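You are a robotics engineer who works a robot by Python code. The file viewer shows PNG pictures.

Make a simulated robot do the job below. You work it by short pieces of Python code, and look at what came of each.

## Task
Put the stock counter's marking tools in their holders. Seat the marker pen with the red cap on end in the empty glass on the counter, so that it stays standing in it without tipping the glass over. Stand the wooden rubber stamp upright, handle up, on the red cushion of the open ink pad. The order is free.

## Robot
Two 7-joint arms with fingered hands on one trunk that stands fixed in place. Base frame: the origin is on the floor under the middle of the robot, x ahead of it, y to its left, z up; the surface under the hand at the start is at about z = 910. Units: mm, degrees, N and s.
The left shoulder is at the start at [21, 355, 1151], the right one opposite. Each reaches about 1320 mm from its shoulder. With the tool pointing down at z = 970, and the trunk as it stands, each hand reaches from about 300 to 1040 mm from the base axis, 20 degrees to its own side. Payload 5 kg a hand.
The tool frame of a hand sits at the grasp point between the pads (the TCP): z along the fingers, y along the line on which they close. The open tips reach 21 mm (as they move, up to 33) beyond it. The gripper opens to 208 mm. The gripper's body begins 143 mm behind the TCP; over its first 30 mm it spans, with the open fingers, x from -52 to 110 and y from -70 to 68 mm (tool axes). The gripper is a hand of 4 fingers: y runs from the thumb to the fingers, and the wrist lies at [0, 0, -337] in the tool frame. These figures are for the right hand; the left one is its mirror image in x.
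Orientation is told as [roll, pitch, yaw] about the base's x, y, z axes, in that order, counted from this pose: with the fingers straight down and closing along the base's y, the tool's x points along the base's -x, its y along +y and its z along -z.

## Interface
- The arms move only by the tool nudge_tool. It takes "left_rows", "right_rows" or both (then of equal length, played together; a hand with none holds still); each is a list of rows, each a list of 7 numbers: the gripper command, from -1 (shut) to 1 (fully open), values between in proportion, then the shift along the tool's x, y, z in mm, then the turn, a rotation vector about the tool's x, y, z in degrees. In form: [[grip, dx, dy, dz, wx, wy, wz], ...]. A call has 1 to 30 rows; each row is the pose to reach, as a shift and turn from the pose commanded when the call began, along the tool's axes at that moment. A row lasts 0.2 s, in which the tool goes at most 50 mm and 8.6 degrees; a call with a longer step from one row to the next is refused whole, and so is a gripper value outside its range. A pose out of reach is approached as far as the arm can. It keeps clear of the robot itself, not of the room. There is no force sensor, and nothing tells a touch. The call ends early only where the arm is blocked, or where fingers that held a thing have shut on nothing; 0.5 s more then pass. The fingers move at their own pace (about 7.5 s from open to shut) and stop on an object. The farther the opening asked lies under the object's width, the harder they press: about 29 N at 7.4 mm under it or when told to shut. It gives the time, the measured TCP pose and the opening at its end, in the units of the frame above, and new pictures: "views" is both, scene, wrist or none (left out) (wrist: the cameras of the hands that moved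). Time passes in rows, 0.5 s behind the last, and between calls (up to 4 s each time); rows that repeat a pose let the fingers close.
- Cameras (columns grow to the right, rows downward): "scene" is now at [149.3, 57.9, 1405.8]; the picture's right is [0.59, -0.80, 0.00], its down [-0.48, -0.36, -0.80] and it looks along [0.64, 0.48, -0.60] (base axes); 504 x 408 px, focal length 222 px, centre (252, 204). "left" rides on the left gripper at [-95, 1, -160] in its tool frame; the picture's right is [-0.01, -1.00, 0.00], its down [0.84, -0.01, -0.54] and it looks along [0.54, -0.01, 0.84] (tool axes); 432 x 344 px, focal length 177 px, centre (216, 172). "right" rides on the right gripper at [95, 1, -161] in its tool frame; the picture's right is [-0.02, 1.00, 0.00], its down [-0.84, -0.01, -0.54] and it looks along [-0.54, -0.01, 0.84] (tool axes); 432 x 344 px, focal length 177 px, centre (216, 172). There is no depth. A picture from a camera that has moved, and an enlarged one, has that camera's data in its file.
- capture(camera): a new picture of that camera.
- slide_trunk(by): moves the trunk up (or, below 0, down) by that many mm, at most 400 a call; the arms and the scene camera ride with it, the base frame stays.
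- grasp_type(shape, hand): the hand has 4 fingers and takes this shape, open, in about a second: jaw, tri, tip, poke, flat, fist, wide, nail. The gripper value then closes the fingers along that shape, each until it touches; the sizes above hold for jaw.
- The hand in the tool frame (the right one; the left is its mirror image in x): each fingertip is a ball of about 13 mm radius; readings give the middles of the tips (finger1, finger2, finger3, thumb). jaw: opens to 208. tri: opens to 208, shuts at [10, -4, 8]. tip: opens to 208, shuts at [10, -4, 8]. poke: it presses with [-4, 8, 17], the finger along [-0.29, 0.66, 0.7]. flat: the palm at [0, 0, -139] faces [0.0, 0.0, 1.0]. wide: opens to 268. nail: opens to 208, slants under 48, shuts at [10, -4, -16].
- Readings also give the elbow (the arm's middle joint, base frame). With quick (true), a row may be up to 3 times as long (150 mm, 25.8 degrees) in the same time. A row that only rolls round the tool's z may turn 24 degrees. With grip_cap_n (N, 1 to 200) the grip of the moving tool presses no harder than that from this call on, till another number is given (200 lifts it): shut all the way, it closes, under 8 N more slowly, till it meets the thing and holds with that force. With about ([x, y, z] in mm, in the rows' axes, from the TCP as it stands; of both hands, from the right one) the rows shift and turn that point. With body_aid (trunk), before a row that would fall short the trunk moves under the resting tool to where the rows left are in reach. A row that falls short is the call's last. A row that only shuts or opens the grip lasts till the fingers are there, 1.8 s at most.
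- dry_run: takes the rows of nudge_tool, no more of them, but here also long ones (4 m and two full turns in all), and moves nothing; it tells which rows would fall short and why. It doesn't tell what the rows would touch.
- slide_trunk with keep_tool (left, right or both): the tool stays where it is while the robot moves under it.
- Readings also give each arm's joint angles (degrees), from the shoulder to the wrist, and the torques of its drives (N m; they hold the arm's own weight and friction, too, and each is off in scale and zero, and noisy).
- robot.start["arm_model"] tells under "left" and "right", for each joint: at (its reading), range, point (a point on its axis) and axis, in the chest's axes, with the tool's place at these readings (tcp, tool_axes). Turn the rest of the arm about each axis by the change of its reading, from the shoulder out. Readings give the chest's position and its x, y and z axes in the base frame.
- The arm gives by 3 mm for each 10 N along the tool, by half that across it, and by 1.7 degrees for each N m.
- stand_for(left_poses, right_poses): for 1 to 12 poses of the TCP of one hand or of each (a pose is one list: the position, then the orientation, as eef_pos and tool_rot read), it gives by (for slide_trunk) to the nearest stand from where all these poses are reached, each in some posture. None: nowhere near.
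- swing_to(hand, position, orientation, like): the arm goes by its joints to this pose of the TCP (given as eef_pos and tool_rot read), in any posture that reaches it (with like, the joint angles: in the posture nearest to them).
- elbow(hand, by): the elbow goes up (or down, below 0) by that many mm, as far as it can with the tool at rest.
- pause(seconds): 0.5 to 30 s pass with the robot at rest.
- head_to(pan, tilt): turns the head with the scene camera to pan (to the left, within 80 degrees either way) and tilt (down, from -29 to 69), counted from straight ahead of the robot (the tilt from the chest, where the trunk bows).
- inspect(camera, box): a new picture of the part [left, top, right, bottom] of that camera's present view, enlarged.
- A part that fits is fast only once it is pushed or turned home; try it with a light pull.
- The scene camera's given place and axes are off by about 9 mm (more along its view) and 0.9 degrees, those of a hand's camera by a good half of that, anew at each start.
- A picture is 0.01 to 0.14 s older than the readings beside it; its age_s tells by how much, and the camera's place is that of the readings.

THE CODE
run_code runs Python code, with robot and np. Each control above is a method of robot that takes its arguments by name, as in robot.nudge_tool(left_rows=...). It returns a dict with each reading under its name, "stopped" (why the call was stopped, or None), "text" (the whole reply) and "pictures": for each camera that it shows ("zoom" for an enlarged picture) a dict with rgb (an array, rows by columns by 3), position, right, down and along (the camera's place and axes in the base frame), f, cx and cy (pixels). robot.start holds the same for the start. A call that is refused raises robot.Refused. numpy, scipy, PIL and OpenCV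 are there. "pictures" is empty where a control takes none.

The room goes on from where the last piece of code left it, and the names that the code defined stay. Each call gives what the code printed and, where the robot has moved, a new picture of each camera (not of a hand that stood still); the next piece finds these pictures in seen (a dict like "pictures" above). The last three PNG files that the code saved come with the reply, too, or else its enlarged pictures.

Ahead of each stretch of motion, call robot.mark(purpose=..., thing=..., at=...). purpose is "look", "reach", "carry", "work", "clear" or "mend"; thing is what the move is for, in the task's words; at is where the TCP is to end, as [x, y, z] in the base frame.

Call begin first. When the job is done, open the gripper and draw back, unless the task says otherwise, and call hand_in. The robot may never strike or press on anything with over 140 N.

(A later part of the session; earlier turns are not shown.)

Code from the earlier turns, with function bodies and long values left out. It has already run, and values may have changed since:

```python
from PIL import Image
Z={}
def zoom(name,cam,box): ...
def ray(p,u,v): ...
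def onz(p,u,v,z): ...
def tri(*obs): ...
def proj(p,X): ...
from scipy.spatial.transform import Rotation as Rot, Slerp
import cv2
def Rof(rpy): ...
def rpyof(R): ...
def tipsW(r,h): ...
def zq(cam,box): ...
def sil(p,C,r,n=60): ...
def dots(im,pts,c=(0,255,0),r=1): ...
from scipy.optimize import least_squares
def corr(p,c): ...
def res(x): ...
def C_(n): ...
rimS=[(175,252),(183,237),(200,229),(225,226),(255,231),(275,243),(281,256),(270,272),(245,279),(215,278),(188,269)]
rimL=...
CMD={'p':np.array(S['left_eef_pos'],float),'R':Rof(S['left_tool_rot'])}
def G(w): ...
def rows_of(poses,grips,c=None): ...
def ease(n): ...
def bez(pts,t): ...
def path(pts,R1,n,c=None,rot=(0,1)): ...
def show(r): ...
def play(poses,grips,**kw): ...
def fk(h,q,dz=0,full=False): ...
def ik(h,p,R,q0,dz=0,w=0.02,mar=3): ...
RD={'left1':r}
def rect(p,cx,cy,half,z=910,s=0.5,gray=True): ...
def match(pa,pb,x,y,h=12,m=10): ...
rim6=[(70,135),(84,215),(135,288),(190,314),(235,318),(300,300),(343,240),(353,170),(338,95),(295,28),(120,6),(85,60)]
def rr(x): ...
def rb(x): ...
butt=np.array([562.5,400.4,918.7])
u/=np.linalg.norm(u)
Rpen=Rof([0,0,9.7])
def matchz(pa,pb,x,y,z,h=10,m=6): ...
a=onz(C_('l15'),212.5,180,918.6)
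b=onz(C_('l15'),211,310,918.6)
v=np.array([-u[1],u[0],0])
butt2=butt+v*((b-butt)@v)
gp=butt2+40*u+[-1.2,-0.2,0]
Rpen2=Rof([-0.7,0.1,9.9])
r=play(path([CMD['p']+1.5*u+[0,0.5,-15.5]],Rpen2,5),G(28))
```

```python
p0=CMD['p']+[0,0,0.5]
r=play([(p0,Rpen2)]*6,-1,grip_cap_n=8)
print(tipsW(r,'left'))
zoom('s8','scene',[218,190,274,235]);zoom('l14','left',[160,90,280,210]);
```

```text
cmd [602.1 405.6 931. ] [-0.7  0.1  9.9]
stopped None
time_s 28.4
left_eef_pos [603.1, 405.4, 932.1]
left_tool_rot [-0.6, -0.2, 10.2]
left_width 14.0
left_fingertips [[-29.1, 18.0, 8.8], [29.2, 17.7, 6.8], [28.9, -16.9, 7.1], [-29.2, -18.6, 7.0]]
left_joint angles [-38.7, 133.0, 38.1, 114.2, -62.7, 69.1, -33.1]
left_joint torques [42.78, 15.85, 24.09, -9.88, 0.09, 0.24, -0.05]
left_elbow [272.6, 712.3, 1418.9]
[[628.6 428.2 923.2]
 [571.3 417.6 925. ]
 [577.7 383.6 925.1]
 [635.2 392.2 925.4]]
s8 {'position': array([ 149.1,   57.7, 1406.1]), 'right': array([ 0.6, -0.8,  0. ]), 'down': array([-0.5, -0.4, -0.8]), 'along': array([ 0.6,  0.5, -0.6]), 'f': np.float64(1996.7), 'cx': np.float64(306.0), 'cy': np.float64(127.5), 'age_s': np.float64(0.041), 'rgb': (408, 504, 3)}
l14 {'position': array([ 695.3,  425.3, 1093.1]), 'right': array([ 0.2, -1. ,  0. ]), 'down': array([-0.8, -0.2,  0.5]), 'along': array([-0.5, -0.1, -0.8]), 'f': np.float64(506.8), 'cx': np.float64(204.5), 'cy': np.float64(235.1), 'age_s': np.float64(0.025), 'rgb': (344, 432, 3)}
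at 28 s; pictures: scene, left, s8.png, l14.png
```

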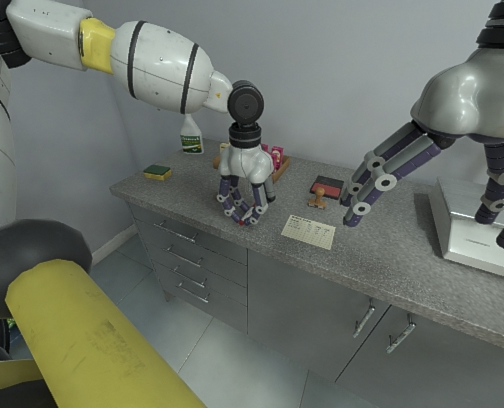

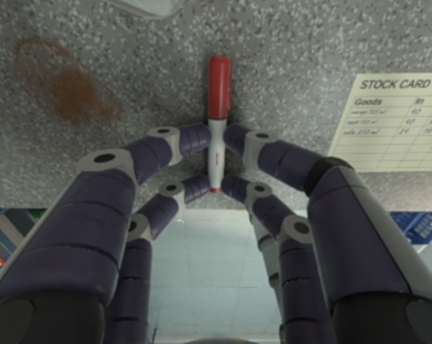

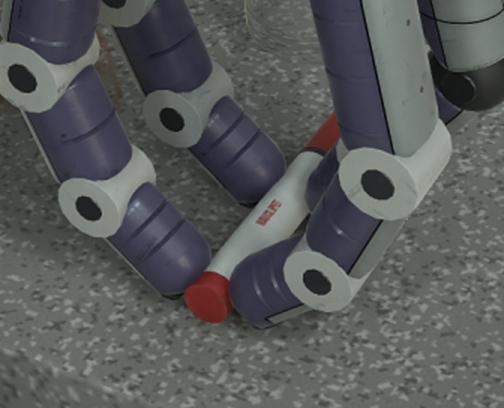

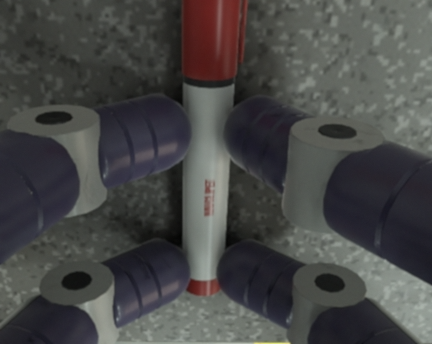

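```python
robot.mark(purpose='carry',thing='marker pen with the red cap',at=[745.,478.,1040.])
p0=CMD['p'].copy()
r=play([(p0+[0,0,d],Rpen2) for d in (3,8,14,20)],-1,views='both')
print(tipsW(r,'left'))
zoom('s8','scene',[218,185,274,230]);zoom('l16','left',[160,90,280,210]);
```

```text
cmd [602.1 405.6 951. ] [-0.7  0.1  9.9]
stopped None
time_s 29.7
left_eef_pos [603.7, 406.5, 951.2]
left_tool_rot [-0.6, -0.2, 10.2]
left_width 9.6
left_fingertips [[-29.0, 9.8, 5.9], [28.8, 12.0, 6.5], [28.8, -10.9, 6.3], [-29.0, -12.6, 5.3]]
left_joint angles [-37.9, 132.6, 39.4, 113.6, -61.8, 71.2, -33.5]
left_joint torques [45.48, 17.07, 26.83, -11.61, 0.25, 0.12, 0.01]
left_elbow [267.3, 714.8, 1419.2]
[[630.5 421.2 945.3]
 [573.3 413.1 944.5]
 [577.3 390.6 944.9]
 [634.5 399.2 946.1]]
s8 {'position': array([ 149.4,   58. , 1406.1]), 'right': array([ 0.6, -0.8,  0. ]), 'down': array([-0.5, -0.4, -0.8]), 'along': array([ 0.6,  0.5, -0.6]), 'f': np.float64(1996.7), 'cx': np.float64(306.0), 'cy': np.float64(172.5), 'age_s': np.float64(0.027), 'rgb': (408, 504, 3)}
l16 {'position': array([ 695.6,  425.1, 1110.7]), 'right': array([ 0.2, -1. ,  0. ]), 'down': array([-0.8, -0.2,  0.5]), 'along': array([-0.5, -0.1, -0.8]), 'f': np.float64(506.8), 'cx': np.float64(204.5), 'cy': np.float64(235.1), 'age_s': np.float64(0.045), 'rgb': (344, 432, 3)}
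at 30 s; pictures: scene, left, s8.png, l16.png
```

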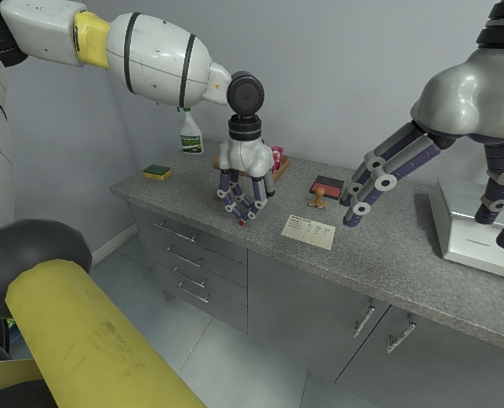

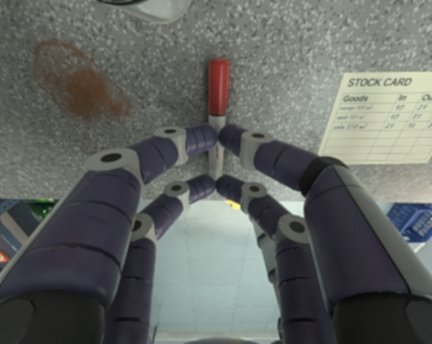

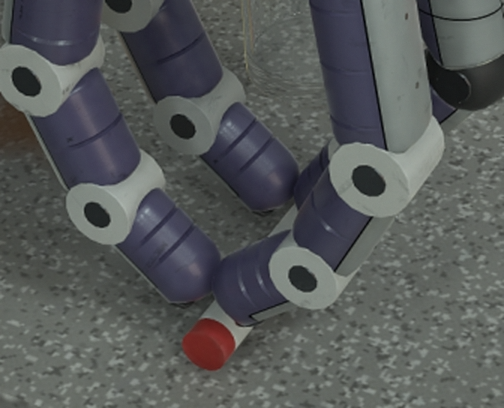

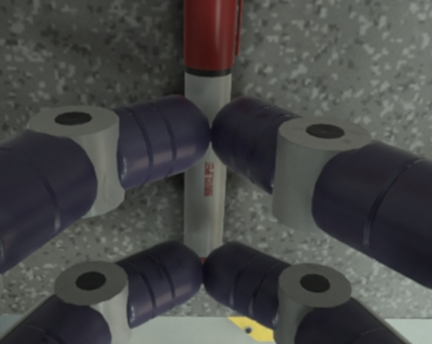

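```python
robot.mark(purpose='mend',thing='marker pen with the red cap',at=[602.,405.5,932.])
p0=CMD['p'].copy()
ps=[(p0,Rpen2)]+path([[602.1,405.3,931.6]],Rpen2,5)
r=play(ps,G(23),views='both');print(tipsW(r,'left'))
zoom('l17','left',[180,110,256,200])
r=play([(CMD['p'].copy(),Rpen2)]*5,-1,grip_cap_n=1.5);print(tipsW(r,'left'))
zoom('s18','scene',[218,190,274,235]);zoom('l18','left',[180,110,256,200]);
```

```text
cmd [602.1 405.3 931.6] [-0.7  0.1  9.9]
stopped None
time_s 31.7
left_eef_pos [604.1, 405.7, 933.9]
left_tool_rot [-0.4, -0.1, 10.1]
left_width 22.9
left_fingertips [[-28.4, 24.0, 8.2], [29.4, 24.7, 7.3], [28.6, -24.7, 8.2], [-30.2, -24.2, 7.9]]
left_joint angles [-39.1, 132.9, 38.7, 114.0, -62.9, 69.6, -33.0]
left_joint torques [44.0, 17.12, 25.1, -11.21, 0.27, -0.15, 0.01]
left_elbow [272.8, 712.2, 1416.0]
[[627.9 434.3 925.6]
 [570.8 424.8 926.4]
 [580.3 376.3 925.8]
 [638.1 387.1 926.2]]
l17 {'position': array([ 696.2,  424.4, 1093.6]), 'right': array([ 0.2, -1. ,  0. ]), 'down': array([-0.8, -0.2,  0.5]), 'along': array([-0.5, -0.1, -0.8]), 'f': np.float64(675.7), 'cx': np.float64(208.4), 'cy': np.float64(237.0), 'age_s': np.float64(0.049), 'rgb': (344, 432, 3)}
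cmd [602.1 405.3 931.6] [-0.7  0.1  9.9]
stopped None
time_s 33.2
left_eef_pos [604.2, 405.4, 933.9]
left_tool_rot [-0.5, -0.3, 10.1]
left_width 12.5
left_fingertips [[-28.6, 19.9, 7.9], [28.8, 20.7, 8.1], [28.6, -17.5, 8.0], [-28.9, -18.4, 8.0]]
left_joint angles [-39.0, 132.8, 38.6, 114.1, -63.0, 69.5, -32.9]
left_joint torques [43.35, 15.4, 24.84, -10.66, 0.21, 0.09, 0.05]
left_elbow [272.8, 712.2, 1416.0]
[[628.9 429.9 926. ]
 [572.3 420.7 925.5]
 [579.2 383.1 925.9]
 [635.9 392.3 926.2]]
s18 {'position': array([ 149.2,   57.8, 1406.2]), 'right': array([ 0.6, -0.8,  0. ]), 'down': array([-0.5, -0.4, -0.8]), 'along': array([ 0.6,  0.5, -0.6]), 'f': np.float64(1996.7), 'cx': np.float64(306.0), 'cy': np.float64(127.5), 'age_s': np.float64(0.052), 'rgb': (408, 504, 3)}
l18 {'position': array([ 695.9,  423.9, 1093.7]), 'right': array([ 0.2, -1. ,  0. ]), 'down': array([-0.8, -0.2,  0.5]), 'along': array([-0.5, -0.1, -0.8]), 'f': np.float64(675.7), 'cx': np.float64(208.4), 'cy': np.float64(237.0), 'age_s': np.float64(0.037), 'rgb': (344, 432, 3)}
at 33 s; pictures: scene, left, l17.png, s18.png, l18.png
```

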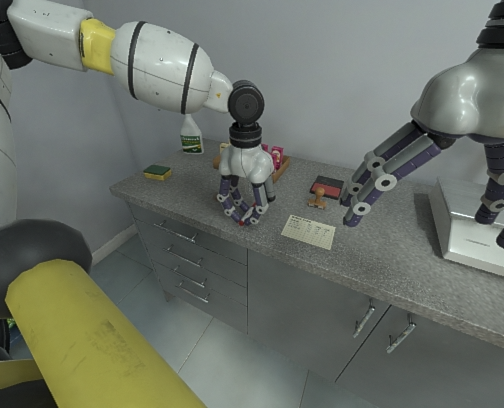

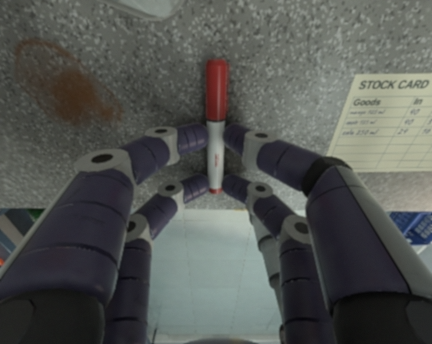

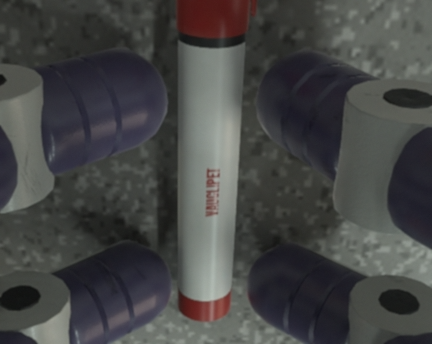

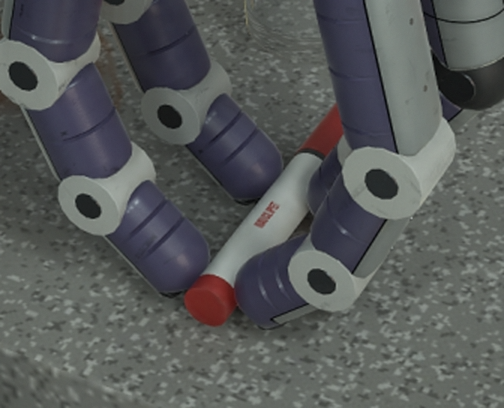

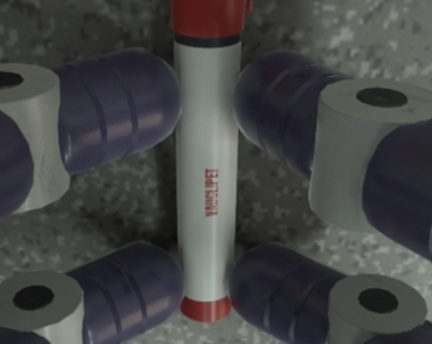

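```python
p0=CMD['p'].copy()
r=play([(p0+[0,0,d],Rpen2) for d in (4,8)],-1);print(tipsW(r,'left'))
zoom('s19','scene',[218,190,274,235]);zoom('l19','left',[180,110,256,200]);
```

```text
cmd [602.1 405.3 939.6] [-0.7  0.1  9.9]
stopped None
time_s 34.0
left_eef_pos [603.4, 405.5, 940.0]
left_tool_rot [-0.6, -0.2, 10.2]
left_width 12.1
left_fingertips [[-28.6, 19.9, 7.9], [28.8, 20.7, 8.1], [28.6, -17.5, 8.0], [-28.9, -18.4, 8.0]]
left_joint angles [-38.5, 132.7, 38.7, 113.9, -62.5, 70.0, -33.2]
left_joint torques [46.39, 14.92, 26.06, -11.2, 0.17, 0.03, -0.03]
left_elbow [269.5, 713.7, 1417.4]
[[628.1 430.1 932. ]
 [571.4 420.7 931.6]
 [578.4 383.1 932.1]
 [635.1 392.4 932.3]]
s19 {'position': array([ 149.5,   57.8, 1406.1]), 'right': array([ 0.6, -0.8, -0. ]), 'down': array([-0.5, -0.4, -0.8]), 'along': array([ 0.6,  0.5, -0.6]), 'f': np.float64(1996.7), 'cx': np.float64(306.0), 'cy': np.float64(127.5), 'age_s': np.float64(0.054), 'rgb': (408, 504, 3)}
l19 {'position': array([ 695.7,  424.8, 1100.3]), 'right': array([ 0.2, -1. ,  0. ]), 'down': array([-0.8, -0.2,  0.5]), 'along': array([-0.5, -0.1, -0.8]), 'f': np.float64(675.7), 'cx': np.float64(208.4), 'cy': np.float64(237.0), 'age_s': np.float64(0.039), 'rgb': (344, 432, 3)}
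at 34 s; pictures: scene, left, s19.png, l19.png
```

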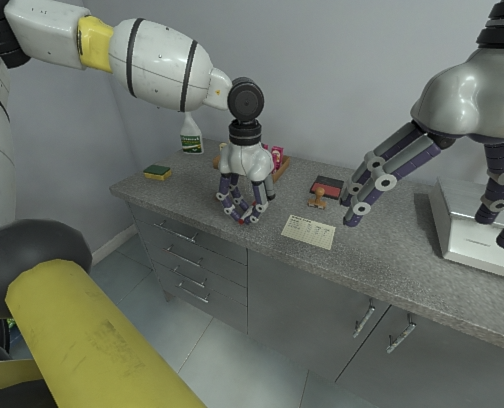

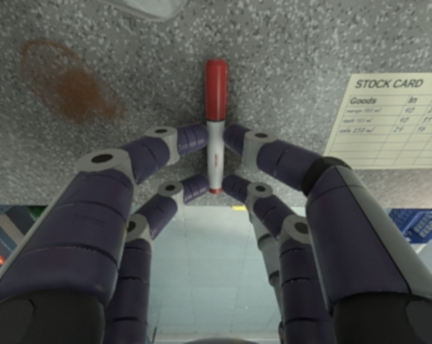

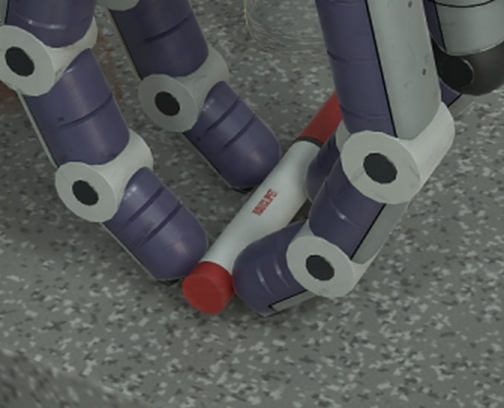

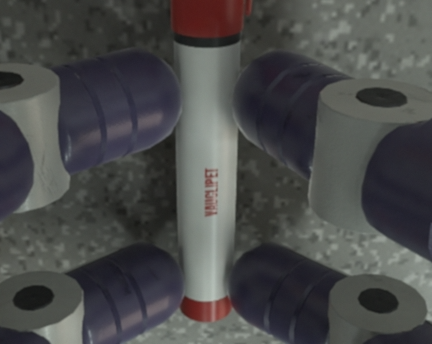

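```python
def shift(a,b,box):
    x0,y0,x1,y1=box
    A=cv2.cvtColor(Z[a]['rgb'],cv2.COLOR_RGB2GRAY)[y0:y1,x0:x1].astype(np.float32);B=cv2.cvtColor(Z[b]['rgb'],cv2.COLOR_RGB2GRAY)[y0:y1,x0:x1].astype(np.float32)
    _,W=cv2.findTransformECC(A,B,np.eye(2,3,dtype=np.float32),cv2.MOTION_TRANSLATION,(3,200,1e-7),None,3)
    return np.round(W[:,2].astype(float),2).tolist()
BX={'band':(170,15,250,56),'label':(192,158,228,226),'butt':(186,292,226,314),'fL':(70,70,150,140),'fR':(255,70,400,200),'nL':(0,280,110,340),'nR':(340,280,432,340)}
for k,b in BX.items(): print(k,shift('l18','l19',b))
```

```text
band [-0.4, -0.27]
label [-0.23, -0.23]
butt [0.08, -0.05]
fL [-0.06, -0.18]
fR [-0.38, -0.09]
nL [0.02, 0.01]
nR [-0.02, 0.06]
at 34 s; pictures: none, as the robot has not moved
```

```python
GL=np.array([741.3,480.2,996.])
capT=np.array([-95.5,1,15.3]);buttT=np.array([42,1,15.3])
def handpts():
    pts=[(capT+(buttT-capT)*t,9.5) for t in np.linspace(0.05,.95,8)]
    for sx in (-29,29):
        for sy in (-1,1):
            for y,z in ((19,8),(30,-5),(42,-18),(55,-38),(68,-58),(62,-95),(55,-135)): pts.append((np.array([sx,sy*y,z]),13 if z>-10 else 17))
    pts+=[(np.array([-95,0,-160]),25),(np.array([0,0,-180]),72),(np.array([0,0,-337]),65)]
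    return pts
def clear(poses,pts=None):
    out=[]
    for p,R in poses:
        dg=dt=1e9
        for q,rad in (pts or handpts()):
            w=p+R@q;dt=min(dt,w[2]-910-rad)
            rho=np.linalg.norm(w[:2]-GL[:2]);dg=min(dg,np.hypot(rho-33,max(0,w[2]-GL[2]))-rad)
        out.append((dg,dt))
    return np.array(out)
def glasspose(pit,yaw,zball=1012.5):
    R=Rof([0,pit,yaw]);return np.array([GL[0],GL[1],zball])-R@np.array([-29,1,8.]),R
for yaw in (125,135,145):
    pg,Rg=glasspose(74,yaw);hv=pg+[0,0,72]
    ps=path([CMD['p']+[0,0,110],hv+[-75,-20,25],hv],Rg,30,rot=(0.03,1))
    c=clear(ps);st=max(np.degrees((Rot.from_matrix(a[1].T@b[1])).magnitude()) for a,b in zip(ps,ps[1:]))
    print(yaw,pg,'clear',c.min(0),'step',st,clear([(pg,Rg)]),pg+Rg@capT)
    print(robot.dry_run(left_rows=rows_of(ps,-1))['text'].split('\n')[0])
    b=-Rg[:,2];Rs2=Rof([0,0,105.8])
    print(robot.dry_run(left_rows=rows_of(ps[1::2]+[(pg,Rg),(pg+60*b+[0,0,30],Rg),([760,380,1150],Rof([0,20,110])),([815,220,1050],Rs2),([815,220,978],Rs2),([915,225,992],Rs2)],-1))['text'].split('\n')[0])
    q=np.array(r['left_joint angles'])
    for i,(p_,R_) in enumerate(ps+[(pg,Rg)]):
        q,e=ik('left',p_,R_,q)
        if i%5==4 or i==30: print('   ',i,q,round(e,1),'cap',p_+R_@capT,'wrist',p_+R_@[0,0,-337])
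```

```text
125 [ 742.3  480.5 1042.6] clear [13.6  5.7] step 6.630566899773621 [[ 7.1 33.7]] [734.8 489.5 946.6]
every row is in reach
left hand would fall short: row 19, 20, 21 (row 19: joint 1, 2 at its end (1 is at the shoulder); short by 62.0 mm and 7.0 degrees; another posture of the arm reaches the last pose; with body_aid the robot looks for a place from which the rows are in reach)
    4 [-37.5 130.9  39.6 111.6 -57.9  72.  -33.1] 0.0 cap [695.1 429.4 944.5] wrist [ 610.9  431.7 1299.6]
    9 [-36.6 124.2  40.5 103.5 -44.5  75.  -27.4] 0.0 cap [692.2 458.  981.7] wrist [ 635.7  532.2 1334.6]
    14 [-36.1 115.9  40.1  96.6 -31.   73.1 -15.2] 0.0 cap [ 693.9  488.  1013.6] wrist [ 636.   655.8 1332.5]
    19 [-35.  107.1  38.3  96.3 -21.9  62.3   0.3] 0.0 cap [ 705.6  500.3 1026.9] wrist [ 604.7  735.9 1286.7]
    24 [-34.  100.4  36.  100.9 -18.6  47.1  13.5] 0.0 cap [ 724.4  495.1 1023.6] wrist [ 570.1  751.9 1232.1]
    29 [-33.8  98.1  34.9 103.6 -17.8  39.4  18.8] 0.0 cap [ 734.8  489.5 1018.6] wrist [ 556.5  745.9 1207.5]
    30 [-41.1  97.6  34.8 103.9 -12.2  36.7   8.3] 0.0 cap [734.8 489.5 946.6] wrist [ 556.5  745.9 1135.5]
135 [ 742.2  480.7 1042.6] clear [14.4  5.7] step 7.018708196529061 [[ 7.1 33.7]] [733.3 488.2 946.6]
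every row is in reach
left hand would fall short: row 19, 20, 21 (row 19: joint 1, 2 at its end (1 is at the shoulder); short by 62.0 mm and 7.0 degrees; another posture of the arm reaches the last pose; with body_aid the robot looks for a place from which the rows are in reach)
    4 [-37.4 130.7  39.5 111.8 -58.1  71.7 -32.7] 0.0 cap [695.  429.9 944.8] wrist [ 609.   433.  1299.6]
    9 [-35.5 122.7  40.  105.1 -45.5  73.1 -25.2] 0.0 cap [691.3 460.5 982.9] wrist [ 624.   537.  1333.4]
    14 [-33.1 112.6  39.  100.6 -34.   68.6 -10.4] 0.0 cap [ 691.5  491.3 1014.6] wrist [ 608.4  657.4 1328.8]
    19 [-29.7 102.1  36.3 102.9 -29.7  54.6   9.4] 0.0 cap [ 702.5  502.2 1027.1] wrist [ 564.2  723.7 1282.2]
    24 [-26.8  94.7  32.9 109.1 -34.3  37.3  29.9] 0.0 cap [ 722.1  494.8 1023.5] wrist [ 526.   723.1 1230.1]
    29 [-26.1  92.6  31.2 112.2 -39.3  28.9  41. ] 0.0 cap [ 733.3  488.2 1018.6] wrist [ 513.2  709.8 1207.5]
    30 [-32.2  92.2  29.2 112.6 -31.4  24.3  28.1] 0.0 cap [733.3 488.2 946.6] wrist [ 513.2  709.8 1135.5]
145 [ 742.1  480.8 1042.6] clear [15.5  5.7] step 7.4144129455722085 [[ 7.1 33.7]] [732.  486.7 946.6]
every row is in reach
left hand would fall short: row 19, 20, 21 (row 19: joint 1, 2 at its end (1 is at the shoulder); short by 62.0 mm and 7.0 degrees; another posture of the arm reaches the last pose; with body_aid the robot looks for a place from which the rows are in reach)
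    4 [-37.2 130.4  39.4 112.1 -58.3  71.4 -32.3] 0.0 cap [694.9 430.4 945.2] wrist [ 607.1  434.2 1299.5]
    9 [-34.3 121.3  39.5 106.8 -46.8  71.2 -23. ] 0.0 cap [690.5 462.9 984.3] wrist [ 611.6  540.9 1332. ]
    14 [-30.  109.4  37.7 104.7 -38.1  64.2  -5. ] 0.0 cap [ 689.   494.6 1015.7] wrist [ 580.4  656.  1324.5]
    19 [-24.3  97.1  34.3 109.5 -40.8  48.2  21.4] 0.0 cap [ 699.2  503.9 1027.3] wrist [ 525.5  705.6 1277. ]
    24 [-22.9  89.6  32.6 116.9 -58.6  31.1  54.7] 0.0 cap [ 720.   494.2 1023.5] wrist [ 487.2  687.3 1227.8]
    29 [-24.4  88.8  32.3 120.1 -74.3  23.8  76.8] 0.0 cap [ 732.   486.7 1018.6] wrist [ 476.8  666.7 1207.5]
    30 [-27.9  87.8  27.4 120.4 -73.7  17.3  70.9] 0.0 cap [732.  486.7 946.6] wrist [ 476.8  666.7 1135.5]
at 34 s; pictures: scene
```

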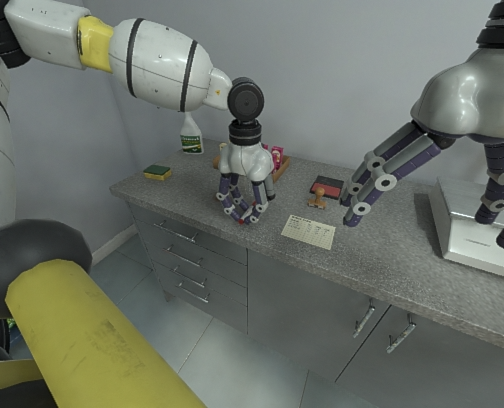

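```python
pg,Rg=glasspose(74,126);hv=pg+[0,0,72]
ps=path([CMD['p']+[-10,-5,130],hv+[-85,-35,35],hv],Rg,30,rot=(0.04,1))
print(clear(ps).T)
robot.mark(purpose='carry',thing='marker pen with the red cap',at=[float(x) for x in pg])
r=play(ps,-1,views='both');print(tipsW(r,'left'))
Z['left3']=r['pictures']['left'];RD['left3']=r
zoom('l20','left',[180,110,256,200]);zoom('s20','scene',[205,105,305,205]);zoom('l21','left',[130,0,300,135]);
for k,b in BX.items():
    try: print(k,shift('l18','l20',b))
    except Exception as e: print(k,'-')
```

```text
[[ 36.2  36.4  36.8  36.4  34.8  33.   31.   28.9  26.8  24.7  23.5  24.4
   26.6  29.5  32.2  34.4  35.9  36.6  36.5  35.6  34.3  32.7  31.1  29.7
   28.7  28.2  28.   28.   28.   28. ]
 [  5.9   9.6  15.4  22.6  30.   38.3  47.3  56.5  65.8  74.8  83.3  91.3
   98.4 104.5 109.7 113.8 116.9 119.  120.1 120.4 119.8 118.6 117.  114.9
  112.7 110.6 108.6 107.1 106.  105.7]]
cmd [ 742.3  480.5 1114.6] [  0.  74. 126.]
stopped None
time_s 40.4
left_eef_pos [743.8, 481.0, 1114.4]
left_tool_rot [-0.8, 73.8, 125.5]
left_width 12.1
left_fingertips [[-28.6, 19.9, 7.9], [28.8, 20.7, 8.1], [28.6, -17.5, 8.0], [-28.9, -18.4, 8.0]]
left_joint angles [-31.3, 98.0, 32.5, 104.5, -19.0, 37.7, 20.1]
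left_joint torques [35.47, 36.69, 34.65, -3.15, 2.82, -1.49, -0.06]
left_elbow [97.5, 855.9, 1211.7]
[[ 727.6  469.6 1084.7]
 [ 736.4  455.9 1139.7]
 [ 767.1  478.7 1139.7]
 [ 758.5  492.3 1084.5]]
l20 {'position': array([ 636.5,  624.9, 1068. ]), 'right': array([ 0.8,  0.6, -0. ]), 'down': array([-0.2,  0.2,  1. ]), 'along': array([ 0.6, -0.8,  0.3]), 'f': np.float64(675.7), 'cx': np.float64(208.4), 'cy': np.float64(237.0), 'age_s': np.float64(0.054), 'rgb': (344, 432, 3)}
s20 {'position': array([ 149.1,   57.9, 1405.5]), 'right': array([ 0.6, -0.8,  0. ]), 'down': array([-0.5, -0.4, -0.8]), 'along': array([ 0.6,  0.5, -0.6]), 'f': np.float64(905.2), 'cx': np.float64(239.8), 'cy': np.float64(403.9), 'age_s': np.float64(0.037), 'rgb': (408, 504, 3)}
l21 {'position': array([ 636.5,  624.9, 1068. ]), 'right': array([ 0.8,  0.6, -0. ]), 'down': array([-0.2,  0.2,  1. ]), 'along': array([ 0.6, -0.8,  0.3]), 'f': np.float64(449.2), 'cx': np.float64(218.5), 'cy': np.float64(437.1), 'age_s': np.float64(0.054), 'rgb': (344, 432, 3)}
band -
label [4.06, -0.38]
butt -
fL -
fR [1.02, -8.14]
nL [-0.38, 0.37]
nR [1.8, 0.21]
at 40 s; pictures: scene, left, l20.png, s20.png, l21.png
```

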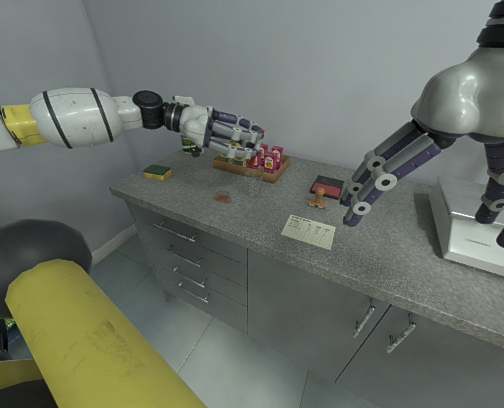

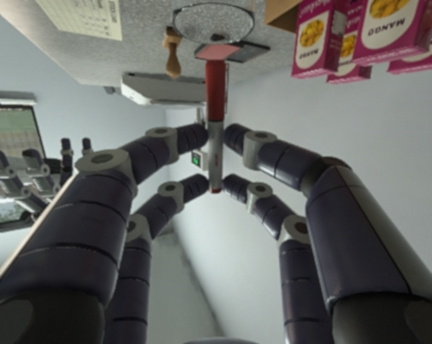

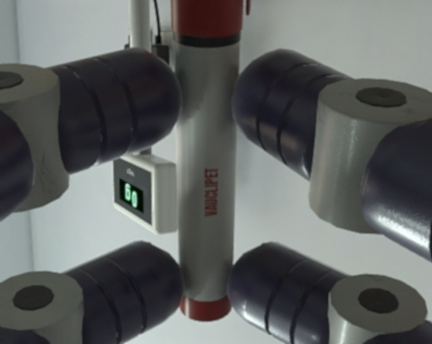

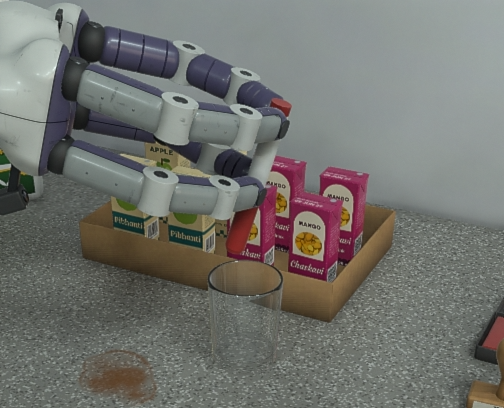

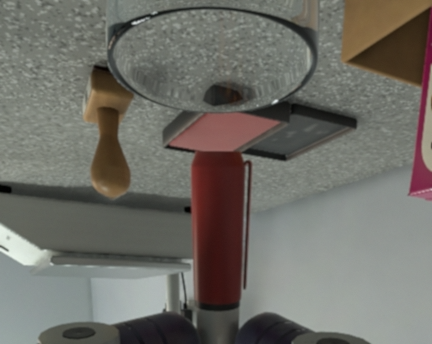

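```python
rim21=[(111,62),(122,33),(160,14),(210,7),(262,14),(300,33),(313,58),(300,85),(262,106),(215,113),(165,106),(125,86)]
def rr(x):
    out=[]
    t=np.linspace(0,2*np.pi,720);C=np.stack([x[0]+x[3]*np.cos(t),x[1]+x[3]*np.sin(t),np.full_like(t,x[2])],1)
    for n,pts in (('l21',rim21),('l3',rimL),('l6',rim6)):
        uv=proj(C_(n),C)
        out+=[np.min(np.linalg.norm(uv-p,axis=1)) for p in pts]
    return out
g=least_squares(rr,[741,480,996,33],diff_step=1e-4);print(g.x,np.round(g.fun,1))
Rm=Rof(r['left_tool_rot']);pm=np.array(r['left_eef_pos'])
print('cap end',pm+Rm@capT,proj(C_('l21'),pm+Rm@capT),proj(C_('s20'),pm+Rm@capT),'rim in s20',proj(C_('s20'),g.x[:3]))
print('knob',tri((C_('l21'),111,177),(C_('s4'),270,153),(C_('r1'),279,165)))
print('cushion',[onz(C_('l21'),a,b,924.5) for a,b in [(168,144),(206,113),(282,120),(232,151)]])
```

```text
[740.5 480.6 994.9  33.3] [5.3 6.8 4.2 2.7 0.6 2.5 8.7 8.  3.3 0.5 0.7 2.9 4.7 1.2 1.7 0.8 2.  6.7
 5.7 1.8 0.4 3.5 4.7 4.3 1.3 6.6 7.7 0.4 4.8 2.1 2.6 2.9 0.7 0.8 0.6 2.5]
cap end [ 736.2  490.3 1018.4] [225.8 143.6] [232.4 252.8] rim in s20 [243.8 277.6]
knob (array([806.1, 246.4, 972.6]), [1.5, 0.6, 0.9])
cushion [array([882.6, 205.3, 924.5]), array([870.1, 285.9, 924.5]), array([927. , 312.2, 924.5]), array([942.3, 226.5, 924.5])]
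at 40 s; pictures: none, as the robot has not moved
```

```python
for z in (992,994,996,998,1000):
    out=[]
    for n,pts in (('l21',rim21),('l3',rimL),('l6',rim6),('s5',rimS)):
        Q=np.array([onz(C_(n),a,b,z)[:2] for a,b in pts])
        s=least_squares(lambda x:np.linalg.norm(Q-x[:2],axis=1)-x[2],[741,480,33]);out.append(s.x)
    print(z,*out)
im=cv2.resize(Z['l21']['rgb'],None,fx=2,fy=2,interpolation=cv2.INTER_CUBIC)
t=np.linspace(0,2*np.pi,60);C=np.stack([741+33*np.cos(t),480.5+33*np.sin(t),np.full_like(t,996)],1)
dots(im,2*proj(C_('l21'),C));Image.fromarray(im).save('o.png')
```

```text
992 [741.8 474.5  34.2] [742.5 478.8  33.5] [740.2 482.   33.9] [745.  481.9  34. ]
994 [739.  478.4  33.3] [741.9 479.7  33.3] [740.3 481.5  33.5] [742.  479.8  33.9]
996 [736.2 482.3  32.4] [741.4 480.6  33. ] [740.3 481.   33.1] [739.1 477.7  33.7]
998 [733.5 486.2  31.5] [740.9 481.5  32.8] [740.4 480.5  32.7] [736.2 475.6  33.5]
1000 [730.7 490.1  30.6] [740.3 482.4  32.6] [740.4 480.   32.3] [733.3 473.5  33.4]
at 40 s; pictures: o.png
```

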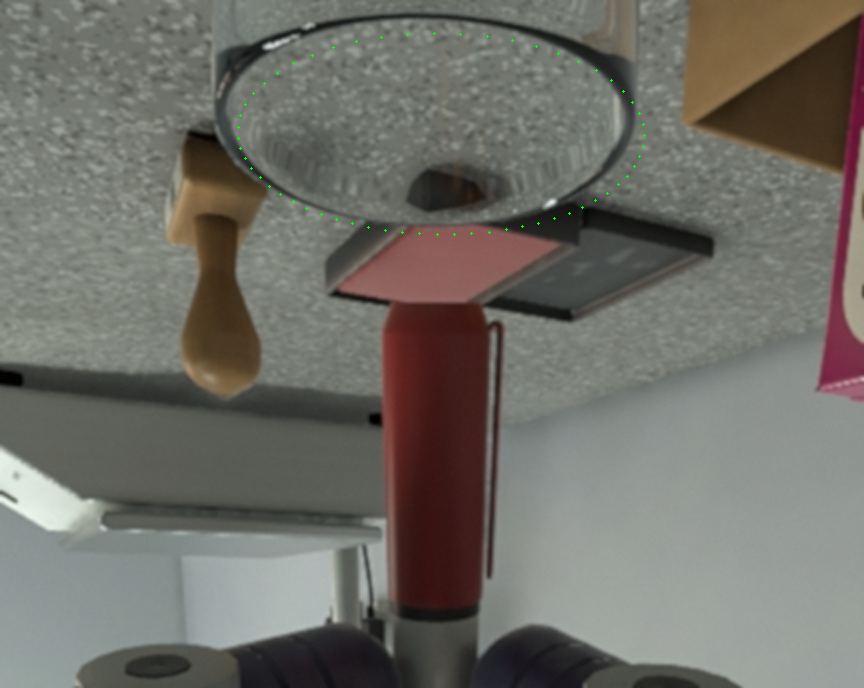

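```python
GL=np.array([739.5,479.5,994.5])
pg,Rg=glasspose(74,126,1008.5);print(clear([(pg,Rg)]));pg=pg+[-1.3,-0.5,0]
r=play(path([pg],Rg,11),-1,views='both');print(tipsW(r,'left'))
zoom('s21','scene',[215,130,295,200]);zoom('l22','left',[140,20,290,200]);
```

```text
[[ 4.6 29.7]]
cmd [ 739.2  479.3 1038.6] [  0.  74. 126.]
stopped None
time_s 43.0
left_eef_pos [740.0, 479.9, 1039.5]
left_tool_rot [0.8, 74.0, 127.0]
left_width 12.1
left_fingertips [[-28.6, 19.9, 7.9], [28.8, 20.7, 8.1], [28.6, -17.5, 8.0], [-28.9, -18.4, 8.0]]
left_joint angles [-37.9, 97.1, 31.4, 105.3, -12.9, 34.8, 9.2]
left_joint torques [35.14, 34.35, 34.63, -1.21, 2.64, -0.48, -0.05]
left_elbow [97.8, 858.7, 1196.9]
[[ 723.7  468.3 1009.9]
 [ 732.7  455.  1065. ]
 [ 763.4  477.7 1064.7]
 [ 754.6  490.9 1009.4]]
s21 {'position': array([ 149.2,   58. , 1405.5]), 'right': array([ 0.6, -0.8,  0. ]), 'down': array([-0.5, -0.4, -0.8]), 'along': array([ 0.6,  0.5, -0.6]), 'f': np.float64(1293.1), 'cx': np.float64(234.5), 'cy': np.float64(431.3), 'age_s': np.float64(0.043), 'rgb': (408, 504, 3)}
l22 {'position': array([632.1, 624.1, 992.2]), 'right': array([ 0.8,  0.6, -0. ]), 'down': array([-0.2,  0.2,  1. ]), 'along': array([ 0.6, -0.8,  0.3]), 'f': np.float64(337.9), 'cx': np.float64(217.9), 'cy': np.float64(290.5), 'age_s': np.float64(0.027), 'rgb': (344, 432, 3)}
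at 43 s; pictures: scene, left, s21.png, l22.png
```

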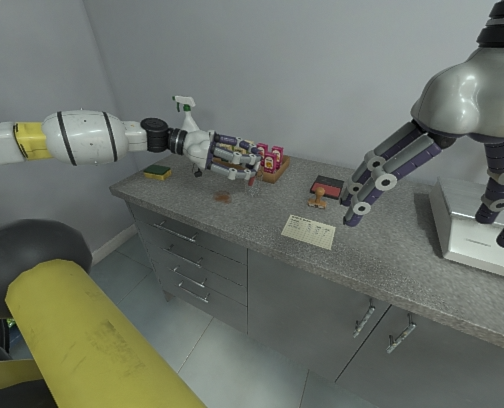

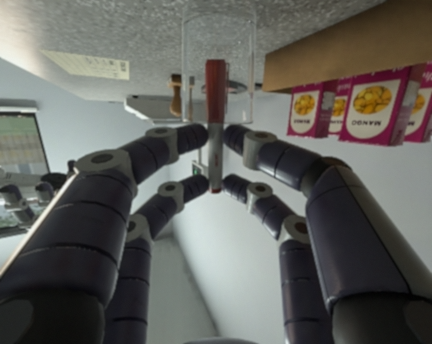

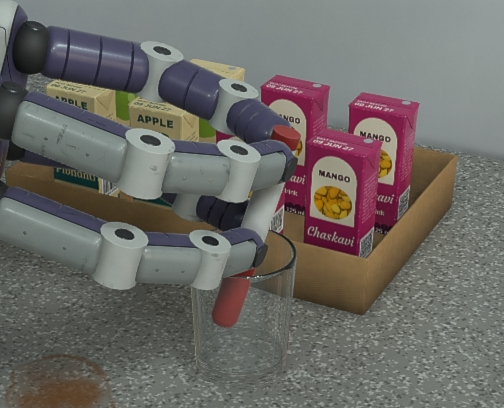

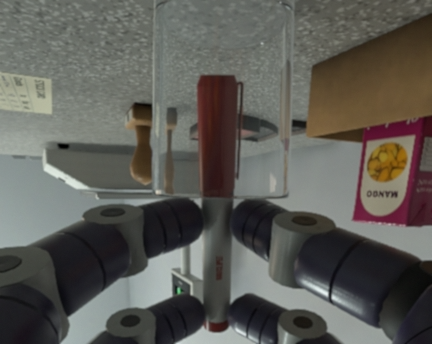

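```python
back=-Rg[:,2]
robot.mark(purpose='clear',thing='marker pen with the red cap',at=[float(x) for x in pg+55*back+[0,0,35]])
p0=CMD['p'].copy()
r=play([(p0+[0,0,d],Rg) for d in (0.7,1.4,2.0)],G(27),views='both');print(tipsW(r,'left'))
zoom('s22','scene',[215,130,295,200]);zoom('l23','left',[140,0,290,200]);
```

```text
cmd [ 739.2  479.3 1040.6] [  0.  74. 126.]
stopped None
time_s 44.5
left_eef_pos [741.5, 479.0, 1040.1]
left_tool_rot [0.8, 73.9, 127.0]
left_width 26.2
left_fingertips [[-28.5, 26.5, 7.9], [29.4, 26.5, 8.4], [28.9, -25.0, 7.7], [-29.6, -26.3, 8.6]]
left_joint angles [-37.6, 97.1, 31.3, 105.3, -13.1, 34.9, 9.6]
left_joint torques [35.56, 34.59, 34.34, -1.17, 2.52, -0.61, 0.05]
left_elbow [97.8, 858.7, 1196.9]
[[ 719.8  463.5 1010.6]
 [ 729.8  450.3 1066.1]
 [ 770.9  481.4 1065.6]
 [ 762.7  494.4 1009.2]]
s22 {'position': array([ 149.3,   57.9, 1405.5]), 'right': array([ 0.6, -0.8,  0. ]), 'down': array([-0.5, -0.4, -0.8]), 'along': array([ 0.6,  0.5, -0.6]), 'f': np.float64(1293.1), 'cx': np.float64(234.5), 'cy': np.float64(431.3), 'age_s': np.float64(0.03), 'rgb': (408, 504, 3)}
l23 {'position': array([631.5, 623.8, 993.6]), 'right': array([ 0.8,  0.6, -0. ]), 'down': array([-0.2,  0.2,  1. ]), 'along': array([ 0.6, -0.8,  0.3]), 'f': np.float64(304.1), 'cx': np.float64(217.7), 'cy': np.float64(295.8), 'age_s': np.float64(0.047), 'rgb': (344, 432, 3)}
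at 44 s; pictures: scene, left, s22.png, l23.png
```

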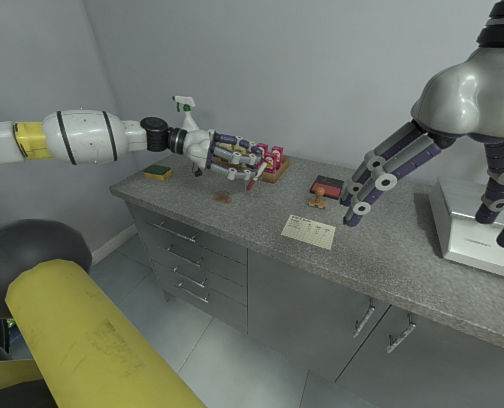

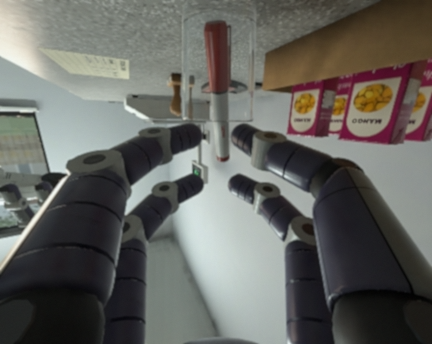

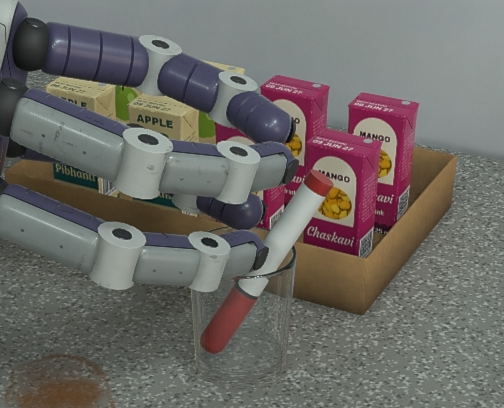

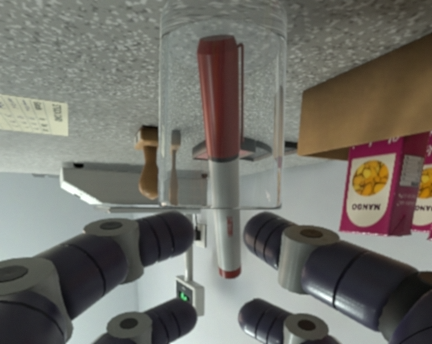

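```python
KN=np.array([806.1,246.3,973.])
q=np.array(r['left_joint angles'])
ret=CMD['p']+55*back+[0,0,75];Rret=Rof([0,60,126])
psr=path([CMD['p']+35*back+[0,0,8],CMD['p']+55*back+[0,0,30],ret],Rret,10,rot=(0.3,1))
print(clear(psr,handpts()[8:]).T)
for p_,R_ in psr: q,e=ik('left',p_,R_,q)
print(ret,q,e)
for yaw in (15.8,60,105.8,130):
  for seed in ([106,30,-97,80,-76,93,0],[90,28,-70,80,-95,108,0]):
    R_=Rof([0,0,yaw]);pre=KN-R_@[-29,0,8]+[0,0,75]
    q1,e=ik('left',pre,R_,np.array(seed,float));print(yaw,pre,q1,round(e,1))
    print('    ',[fk('left',q+(q1-q)*t)[0].round().astype(int).tolist() for t in np.linspace(.125,.875,7)])
Rs2=Rof([0,0,105.8]);pre=KN-Rs2@[-29,0,8]+[0,0,75]
for yw in (126,140,155):
  for bk in (55,90):
    e1=CMD['p']+bk*back+[0,0,40]
    print(yw,bk,robot.dry_run(left_rows=rows_of([(CMD['p']+35*back+[0,0,10],Rg),(e1,Rof([0,70,yw])),([720,430,1150],Rof([0,35,125])),(pre+[0,30,50],Rs2),(pre,Rs2),(pre+[103,7,-60],Rs2)],0))['text'].split('\n')[0])
```

```text
[[  8.1  11.5  16.3  25.8  39.4  55.2  70.9  84.7  94.6  98.3]
 [ 59.9  64.2  71.3  84.3 105.9 129.3 151.4 164.9 174.8 178.6]]
[ 708.1  522.1 1130.7] [-22.7  97.3  34.  102.7 -40.   52.9  41.8] 0.00012178595491058585
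15.8 [ 778.2  238.4 1056. ] [109.9  29.3 -93.3  79.1 -74.2  99.5 -23.6] 0.0
     [[692, 589, 1082], [692, 591, 1022], [707, 534, 973], [728, 441, 948], [742, 339, 945], [749, 260, 960], [759, 225, 991]]
15.8 [ 778.2  238.4 1056. ] [ 96.6  27.8 -71.7  79.1 -88.2 112.  -21.6] 0.0
     [[688, 594, 1082], [682, 608, 1021], [693, 569, 966], [714, 491, 932], [735, 400, 925], [751, 318, 943], [765, 262, 985]]
60 [ 791.6  221.2 1056. ] [111.6  26.6 -96.8  75.9 -72.1  97.5  19.3] 0.0
     [[695, 593, 1080], [697, 594, 1017], [716, 531, 966], [739, 430, 942], [753, 321, 941], [759, 238, 956], [769, 203, 988]]
60 [ 791.6  221.2 1056. ] [ 96.6  25.2 -71.5  75.9 -89.4 112.   21.8] 0.0
     [[690, 599, 1081], [686, 615, 1017], [700, 574, 958], [724, 492, 924], [748, 396, 917], [765, 308, 937], [778, 248, 981]]
105.8 [ 814.   218.4 1056. ] [ 113.4   24.1 -101.2   71.2  -69.6   95.6   61.8] 0.0
     [[698, 598, 1077], [703, 599, 1010], [727, 532, 956], [753, 424, 930], [768, 309, 929], [775, 224, 945], [788, 192, 979]]
105.8 [ 814.   218.4 1056. ] [ 96.6  23.1 -71.3  71.2 -91.1 112.   64.7] 0.0
     [[693, 606, 1080], [691, 626, 1012], [709, 586, 950], [737, 502, 912], [765, 402, 905], [785, 310, 926], [800, 247, 974]]
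130 [ 824.7  224.1 1056. ] [ 114.5   23.3 -103.9   69.1  -67.9   94.5   83.9] 0.0
     [[699, 601, 1076], [706, 602, 1006], [731, 533, 950], [758, 421, 924], [774, 305, 923], [782, 221, 938], [797, 192, 974]]
130 [ 824.7  224.1 1056. ] [ 96.6  22.6 -71.2  69.1 -91.9 112.   87.1] 0.0
     [[694, 609, 1080], [693, 632, 1010], [712, 593, 946], [743, 510, 907], [772, 408, 899], [794, 316, 921], [811, 253, 971]]
126 55 left hand would fall short: row 4, 5, 6 (row 4: joint 1, 2 at its end (1 is at the shoulder); short by 37.0 mm and 7.0 degrees; another posture of the arm reaches the last pose; with body_aid the robot looks for a place from which the rows are in reach)
126 90 left hand would fall short: row 4, 5, 6 (row 4: joint 1, 2 at its end (1 is at the shoulder); short by 37.0 mm and 7.0 degrees; another posture of the arm reaches the last pose; with body_aid the robot looks for a place from which the rows are in reach)
140 55 left hand would fall short: row 4, 5, 6 (row 4: joint 1, 2 at its end (1 is at the shoulder); short by 37.0 mm and 7.0 degrees; another posture of the arm reaches the last pose; with body_aid the robot looks for a place from which the rows are in reach)
140 90 left hand would fall short: row 4, 5, 6 (row 4: joint 1, 2 at its end (1 is at the shoulder); short by 37.0 mm and 7.0 degrees; another posture of the arm reaches the last pose; with body_aid the robot looks for a place from which the rows are in reach)
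155 55 left hand would fall short: row 4, 5, 6 (row 4: joint 1, 2 at its end (1 is at the shoulder); short by 37.0 mm and 7.0 degrees; another posture of the arm reaches the last pose; with body_aid the robot looks for a place from which the rows are in reach)
155 90 left hand would fall short: row 4, 5, 6 (row 4: joint 1, 2 at its end (1 is at the shoulder); short by 37.0 mm and 7.0 degrees; another posture of the arm reaches the last pose; with body_aid the robot looks for a place from which the rows are in reach)
at 44 s; pictures: scene
```

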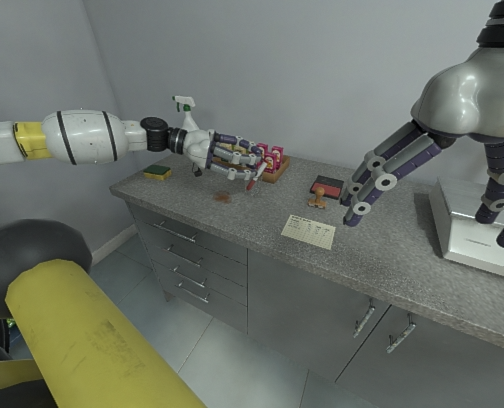

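```python
def lowest(p,R): return min((p+R@q_)[2]-rad for q_,rad in handpts()[8:])
for Bp,Br in (([700,500,1170],[0,55,130]),([690,470,1180],[0,50,130]),([700,440,1190],[0,45,126]),([680,480,1170],[0,55,135]),([720,400,1200],[0,35,120])):
    R_=Rof(Br)
    for seed in ([100,80,-90,105,-45,55,45],[70,80,-60,105,-45,55,45]):
        q1,e=ik('left',np.array(Bp),R_,np.array(seed,float));print(Bp,Br,q1,round(e,1),fk('left',q1,full=True)[2][3])
        F=[fk('left',q+(q1-q)*t) for t in np.linspace(0,1,9)]
        print('    ',[f[0].round().astype(int).tolist() for f in F[1:-1]],round(min(lowest(*f) for f in F)))
```

```text
[700, 500, 1170] [0, 55, 130] [108.7  83.3 -85.3 105.9 -57.3  61.6  62.7] 0.0 [ 110.8  857.4 1185. ]
     [[698, 548, 1135], [691, 564, 1136], [687, 568, 1136], [687, 561, 1136], [690, 547, 1140], [694, 530, 1146], [698, 512, 1157]] 1089
[700, 500, 1170] [0, 55, 130] [ 81.4  82.1 -55.2 105.9 -61.   65.   65. ] 0.0 [ 123.4  856.1 1157.3]
     [[698, 545, 1135], [691, 560, 1137], [686, 566, 1138], [685, 563, 1139], [687, 552, 1142], [691, 537, 1148], [695, 518, 1157]] 1089
[690, 470, 1180] [0, 50, 130] [112.1  80.  -85.5 107.4 -61.2  66.3  70.1] 0.0 [ 135.7  851.  1201. ]
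     [[695, 548, 1134], [686, 560, 1134], [682, 559, 1134], [681, 546, 1135], [684, 525, 1140], [687, 502, 1149], [689, 481, 1163]] 1089
[690, 470, 1180] [0, 50, 130] [ 86.4  78.3 -56.  107.4 -65.8  71.2  72.7] 0.0 [ 155.7  848.3 1163.4]
     [[694, 546, 1135], [684, 558, 1136], [678, 560, 1136], [677, 551, 1137], [679, 535, 1141], [682, 513, 1150], [686, 490, 1163]] 1089
[700, 440, 1190] [0, 45, 126] [115.4  73.6 -87.6 103.4 -60.5  71.6  69.7] 0.0 [ 182.4  834.  1229.3]
     [[694, 553, 1132], [686, 565, 1129], [684, 558, 1127], [687, 535, 1128], [693, 505, 1135], [697, 473, 1148], [700, 449, 1167]] 1083
[700, 440, 1190] [0, 45, 126] [ 92.3  71.6 -59.4 103.4 -66.9  78.5  73.2] 0.0 [ 211.6  828.9 1177.6]
     [[693, 552, 1133], [682, 566, 1131], [678, 564, 1129], [679, 549, 1129], [684, 523, 1135], [691, 493, 1147], [696, 463, 1165]] 1085
[680, 480, 1170] [0, 55, 135] [109.1  85.6 -84.1 113.3 -64.   58.8  73.8] 0.0 [  91.6  860.8 1179.9]
     [[696, 541, 1135], [687, 552, 1136], [681, 553, 1137], [678, 545, 1139], [678, 531, 1142], [679, 513, 1149], [680, 495, 1158]] 1089
[680, 480, 1170] [0, 55, 135] [ 80.8  84.6 -54.  113.3 -66.2  61.3  75.1] 0.0 [ 101.   860.1 1160.4]
     [[696, 538, 1135], [687, 546, 1137], [681, 548, 1138], [677, 543, 1140], [676, 532, 1144], [677, 516, 1150], [678, 498, 1159]] 1089
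[720, 400, 1200] [0, 35, 120] [120.1  62.5 -92.2  95.2 -59.4  80.5  67.5] 0.0 [ 254.2  790.2 1284.4]
     [[694, 563, 1126], [688, 574, 1116], [691, 557, 1107], [701, 518, 1107], [711, 470, 1117], [718, 426, 1136], [721, 399, 1163]] 1062
[720, 400, 1200] [0, 35, 120] [101.   60.7 -66.2  95.2 -68.2  89.4  71.9] 0.0 [ 292.1  783.3 1218.7]
     [[691, 564, 1128], [682, 581, 1119], [682, 572, 1110], [689, 544, 1107], [700, 503, 1115], [710, 460, 1133], [717, 422, 1161]] 1063
at 44 s; pictures: none, as the robot has not moved
```

```python
robot.mark(purpose='clear',thing='marker pen with the red cap',at=[float(x) for x in ret])
r=play(psr,[G(27)]*3+[G(50)]*7,grip_cap_n=30)
robot.mark(purpose='reach',thing='wooden rubber stamp',at=[float(pre[0]),float(pre[1]),979.])
r=robot.swing_to(hand='left',position=[700,440,1190],orientation=[0,45,126],like=[110,73,-82,103,-62,73,70]);show(r)
CMD['p']=np.array([700,440,1190.]);CMD['R']=Rof([0,45,126])
pre=KN-Rs2@[-29,0,8]+[0,0,50]
ps=path([[745,340,1190],pre+[-10,20,90],pre],Rs2,18)
print(robot.dry_run(left_rows=rows_of(ps+[(pre-[0,0,52],Rs2),(pre+[103,7,-10],Rs2),(pre+[103,7,-40],Rof([0,0,101.5])),(pre+[80,7,70],Rof([0,0,101.5]))],G(50)))['text'])
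```

```text
cmd [ 708.1  522.1 1130.7] [  0.  60. 126.]
stopped None
time_s 46.9
left_eef_pos [709.3, 523.5, 1129.9]
left_tool_rot [0.0, 59.9, 125.8]
left_width 49.1
left_fingertips [[-29.0, 38.0, 8.3], [28.7, 37.8, 7.6], [29.6, -36.6, 8.0], [-28.5, -37.8, 8.1]]
left_joint angles [-24.0, 97.4, 35.4, 102.3, -40.0, 53.3, 41.6]
left_joint torques [32.99, 41.02, 33.53, -4.79, 2.47, -2.7, -0.09]
left_elbow [85.6, 859.7, 1216.8]
stopped None
time_s 56.5
left_eef_pos [699.9, 438.5, 1189.4]
left_tool_rot [-0.3, 44.9, 125.7]
left_width 49.1
left_fingertips [[-29.0, 38.0, 8.3], [28.7, 37.8, 7.6], [29.6, -36.6, 8.0], [-28.5, -37.8, 8.1]]
left_joint angles [106.3, 73.2, -76.5, 103.4, -63.0, 74.2, 71.0]
left_joint torques [40.39, -13.07, 30.4, -4.47, 0.99, -3.02, -0.06]
left_elbow [195.3, 833.3, 1207.9]
every row is in reach
left fingertips at the last pose, as now bent (base frame): [[852.0, 246.0, 1092.0], [863.0, 189.0, 1093.0], [936.0, 204.0, 1093.0], [925.0, 261.0, 1092.0]]
at 57 s; pictures: scene, left
```

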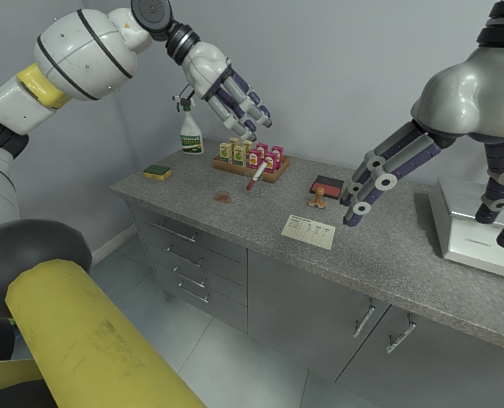

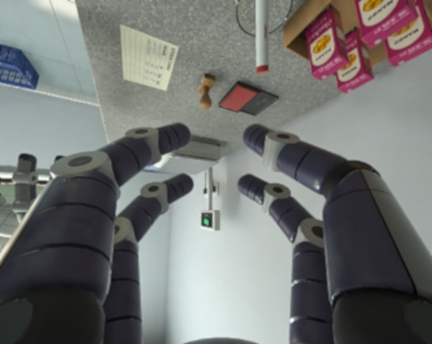

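```python
zoom('l24','left',[190,62,286,128])
r=play(ps,G(50),views='both');print(tipsW(r,'left'))
Z['left4']=r['pictures']['left'];RD['left4']=r
zoom('l25','left',[165,95,275,180]);zoom('l26','left',[240,60,380,190])
```

```text
l24 {'position': array([ 593.3,  582.6, 1236.8]), 'right': array([ 0.8,  0.6, -0. ]), 'down': array([ 0.1, -0.2,  1. ]), 'along': array([ 0.6, -0.8, -0.2]), 'f': np.float64(795.5), 'cx': np.float64(117.0), 'cy': np.float64(518.5), 'age_s': np.float64(0.027), 'rgb': (344, 432, 3)}
cmd [ 814.   218.4 1031. ] [  0.    0.  105.8]
stopped None
time_s 60.6
left_eef_pos [813.9, 219.6, 1030.5]
left_tool_rot [-0.1, -0.1, 105.9]
left_width 49.1
left_fingertips [[-29.0, 38.0, 8.3], [28.7, 37.8, 7.6], [29.6, -36.6, 8.0], [-28.5, -37.8, 8.1]]
left_joint angles [107.3, 25.4, -93.1, 72.9, -76.5, 98.5, 64.0]
left_joint torques [68.94, -2.93, 28.62, -5.09, -0.01, 0.19, 0.14]
left_elbow [475.2, 539.8, 1289.0]
[[ 769.4  237.1 1022.2]
 [ 785.4  181.7 1022.8]
 [ 857.2  201.2 1022.5]
 [ 842.5  257.4 1022.5]]
l25 {'position': array([ 786.4,  308.9, 1190.6]), 'right': array([1. , 0.3, 0. ]), 'down': array([ 0.2, -0.8,  0.5]), 'along': array([ 0.2, -0.5, -0.8]), 'f': np.float64(694.3), 'cx': np.float64(200.3), 'cy': np.float64(307.5), 'age_s': np.float64(0.054), 'rgb': (344, 432, 3)}
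l26 {'position': array([ 786.4,  308.9, 1190.6]), 'right': array([1. , 0.3, 0. ]), 'down': array([ 0.2, -0.8,  0.5]), 'along': array([ 0.2, -0.5, -0.8]), 'f': np.float64(467.8), 'cx': np.float64(-32.7), 'cy': np.float64(296.4), 'age_s': np.float64(0.054), 'rgb': (344, 432, 3)}
at 61 s; pictures: scene, left, l24.png, l25.png, l26.png
```

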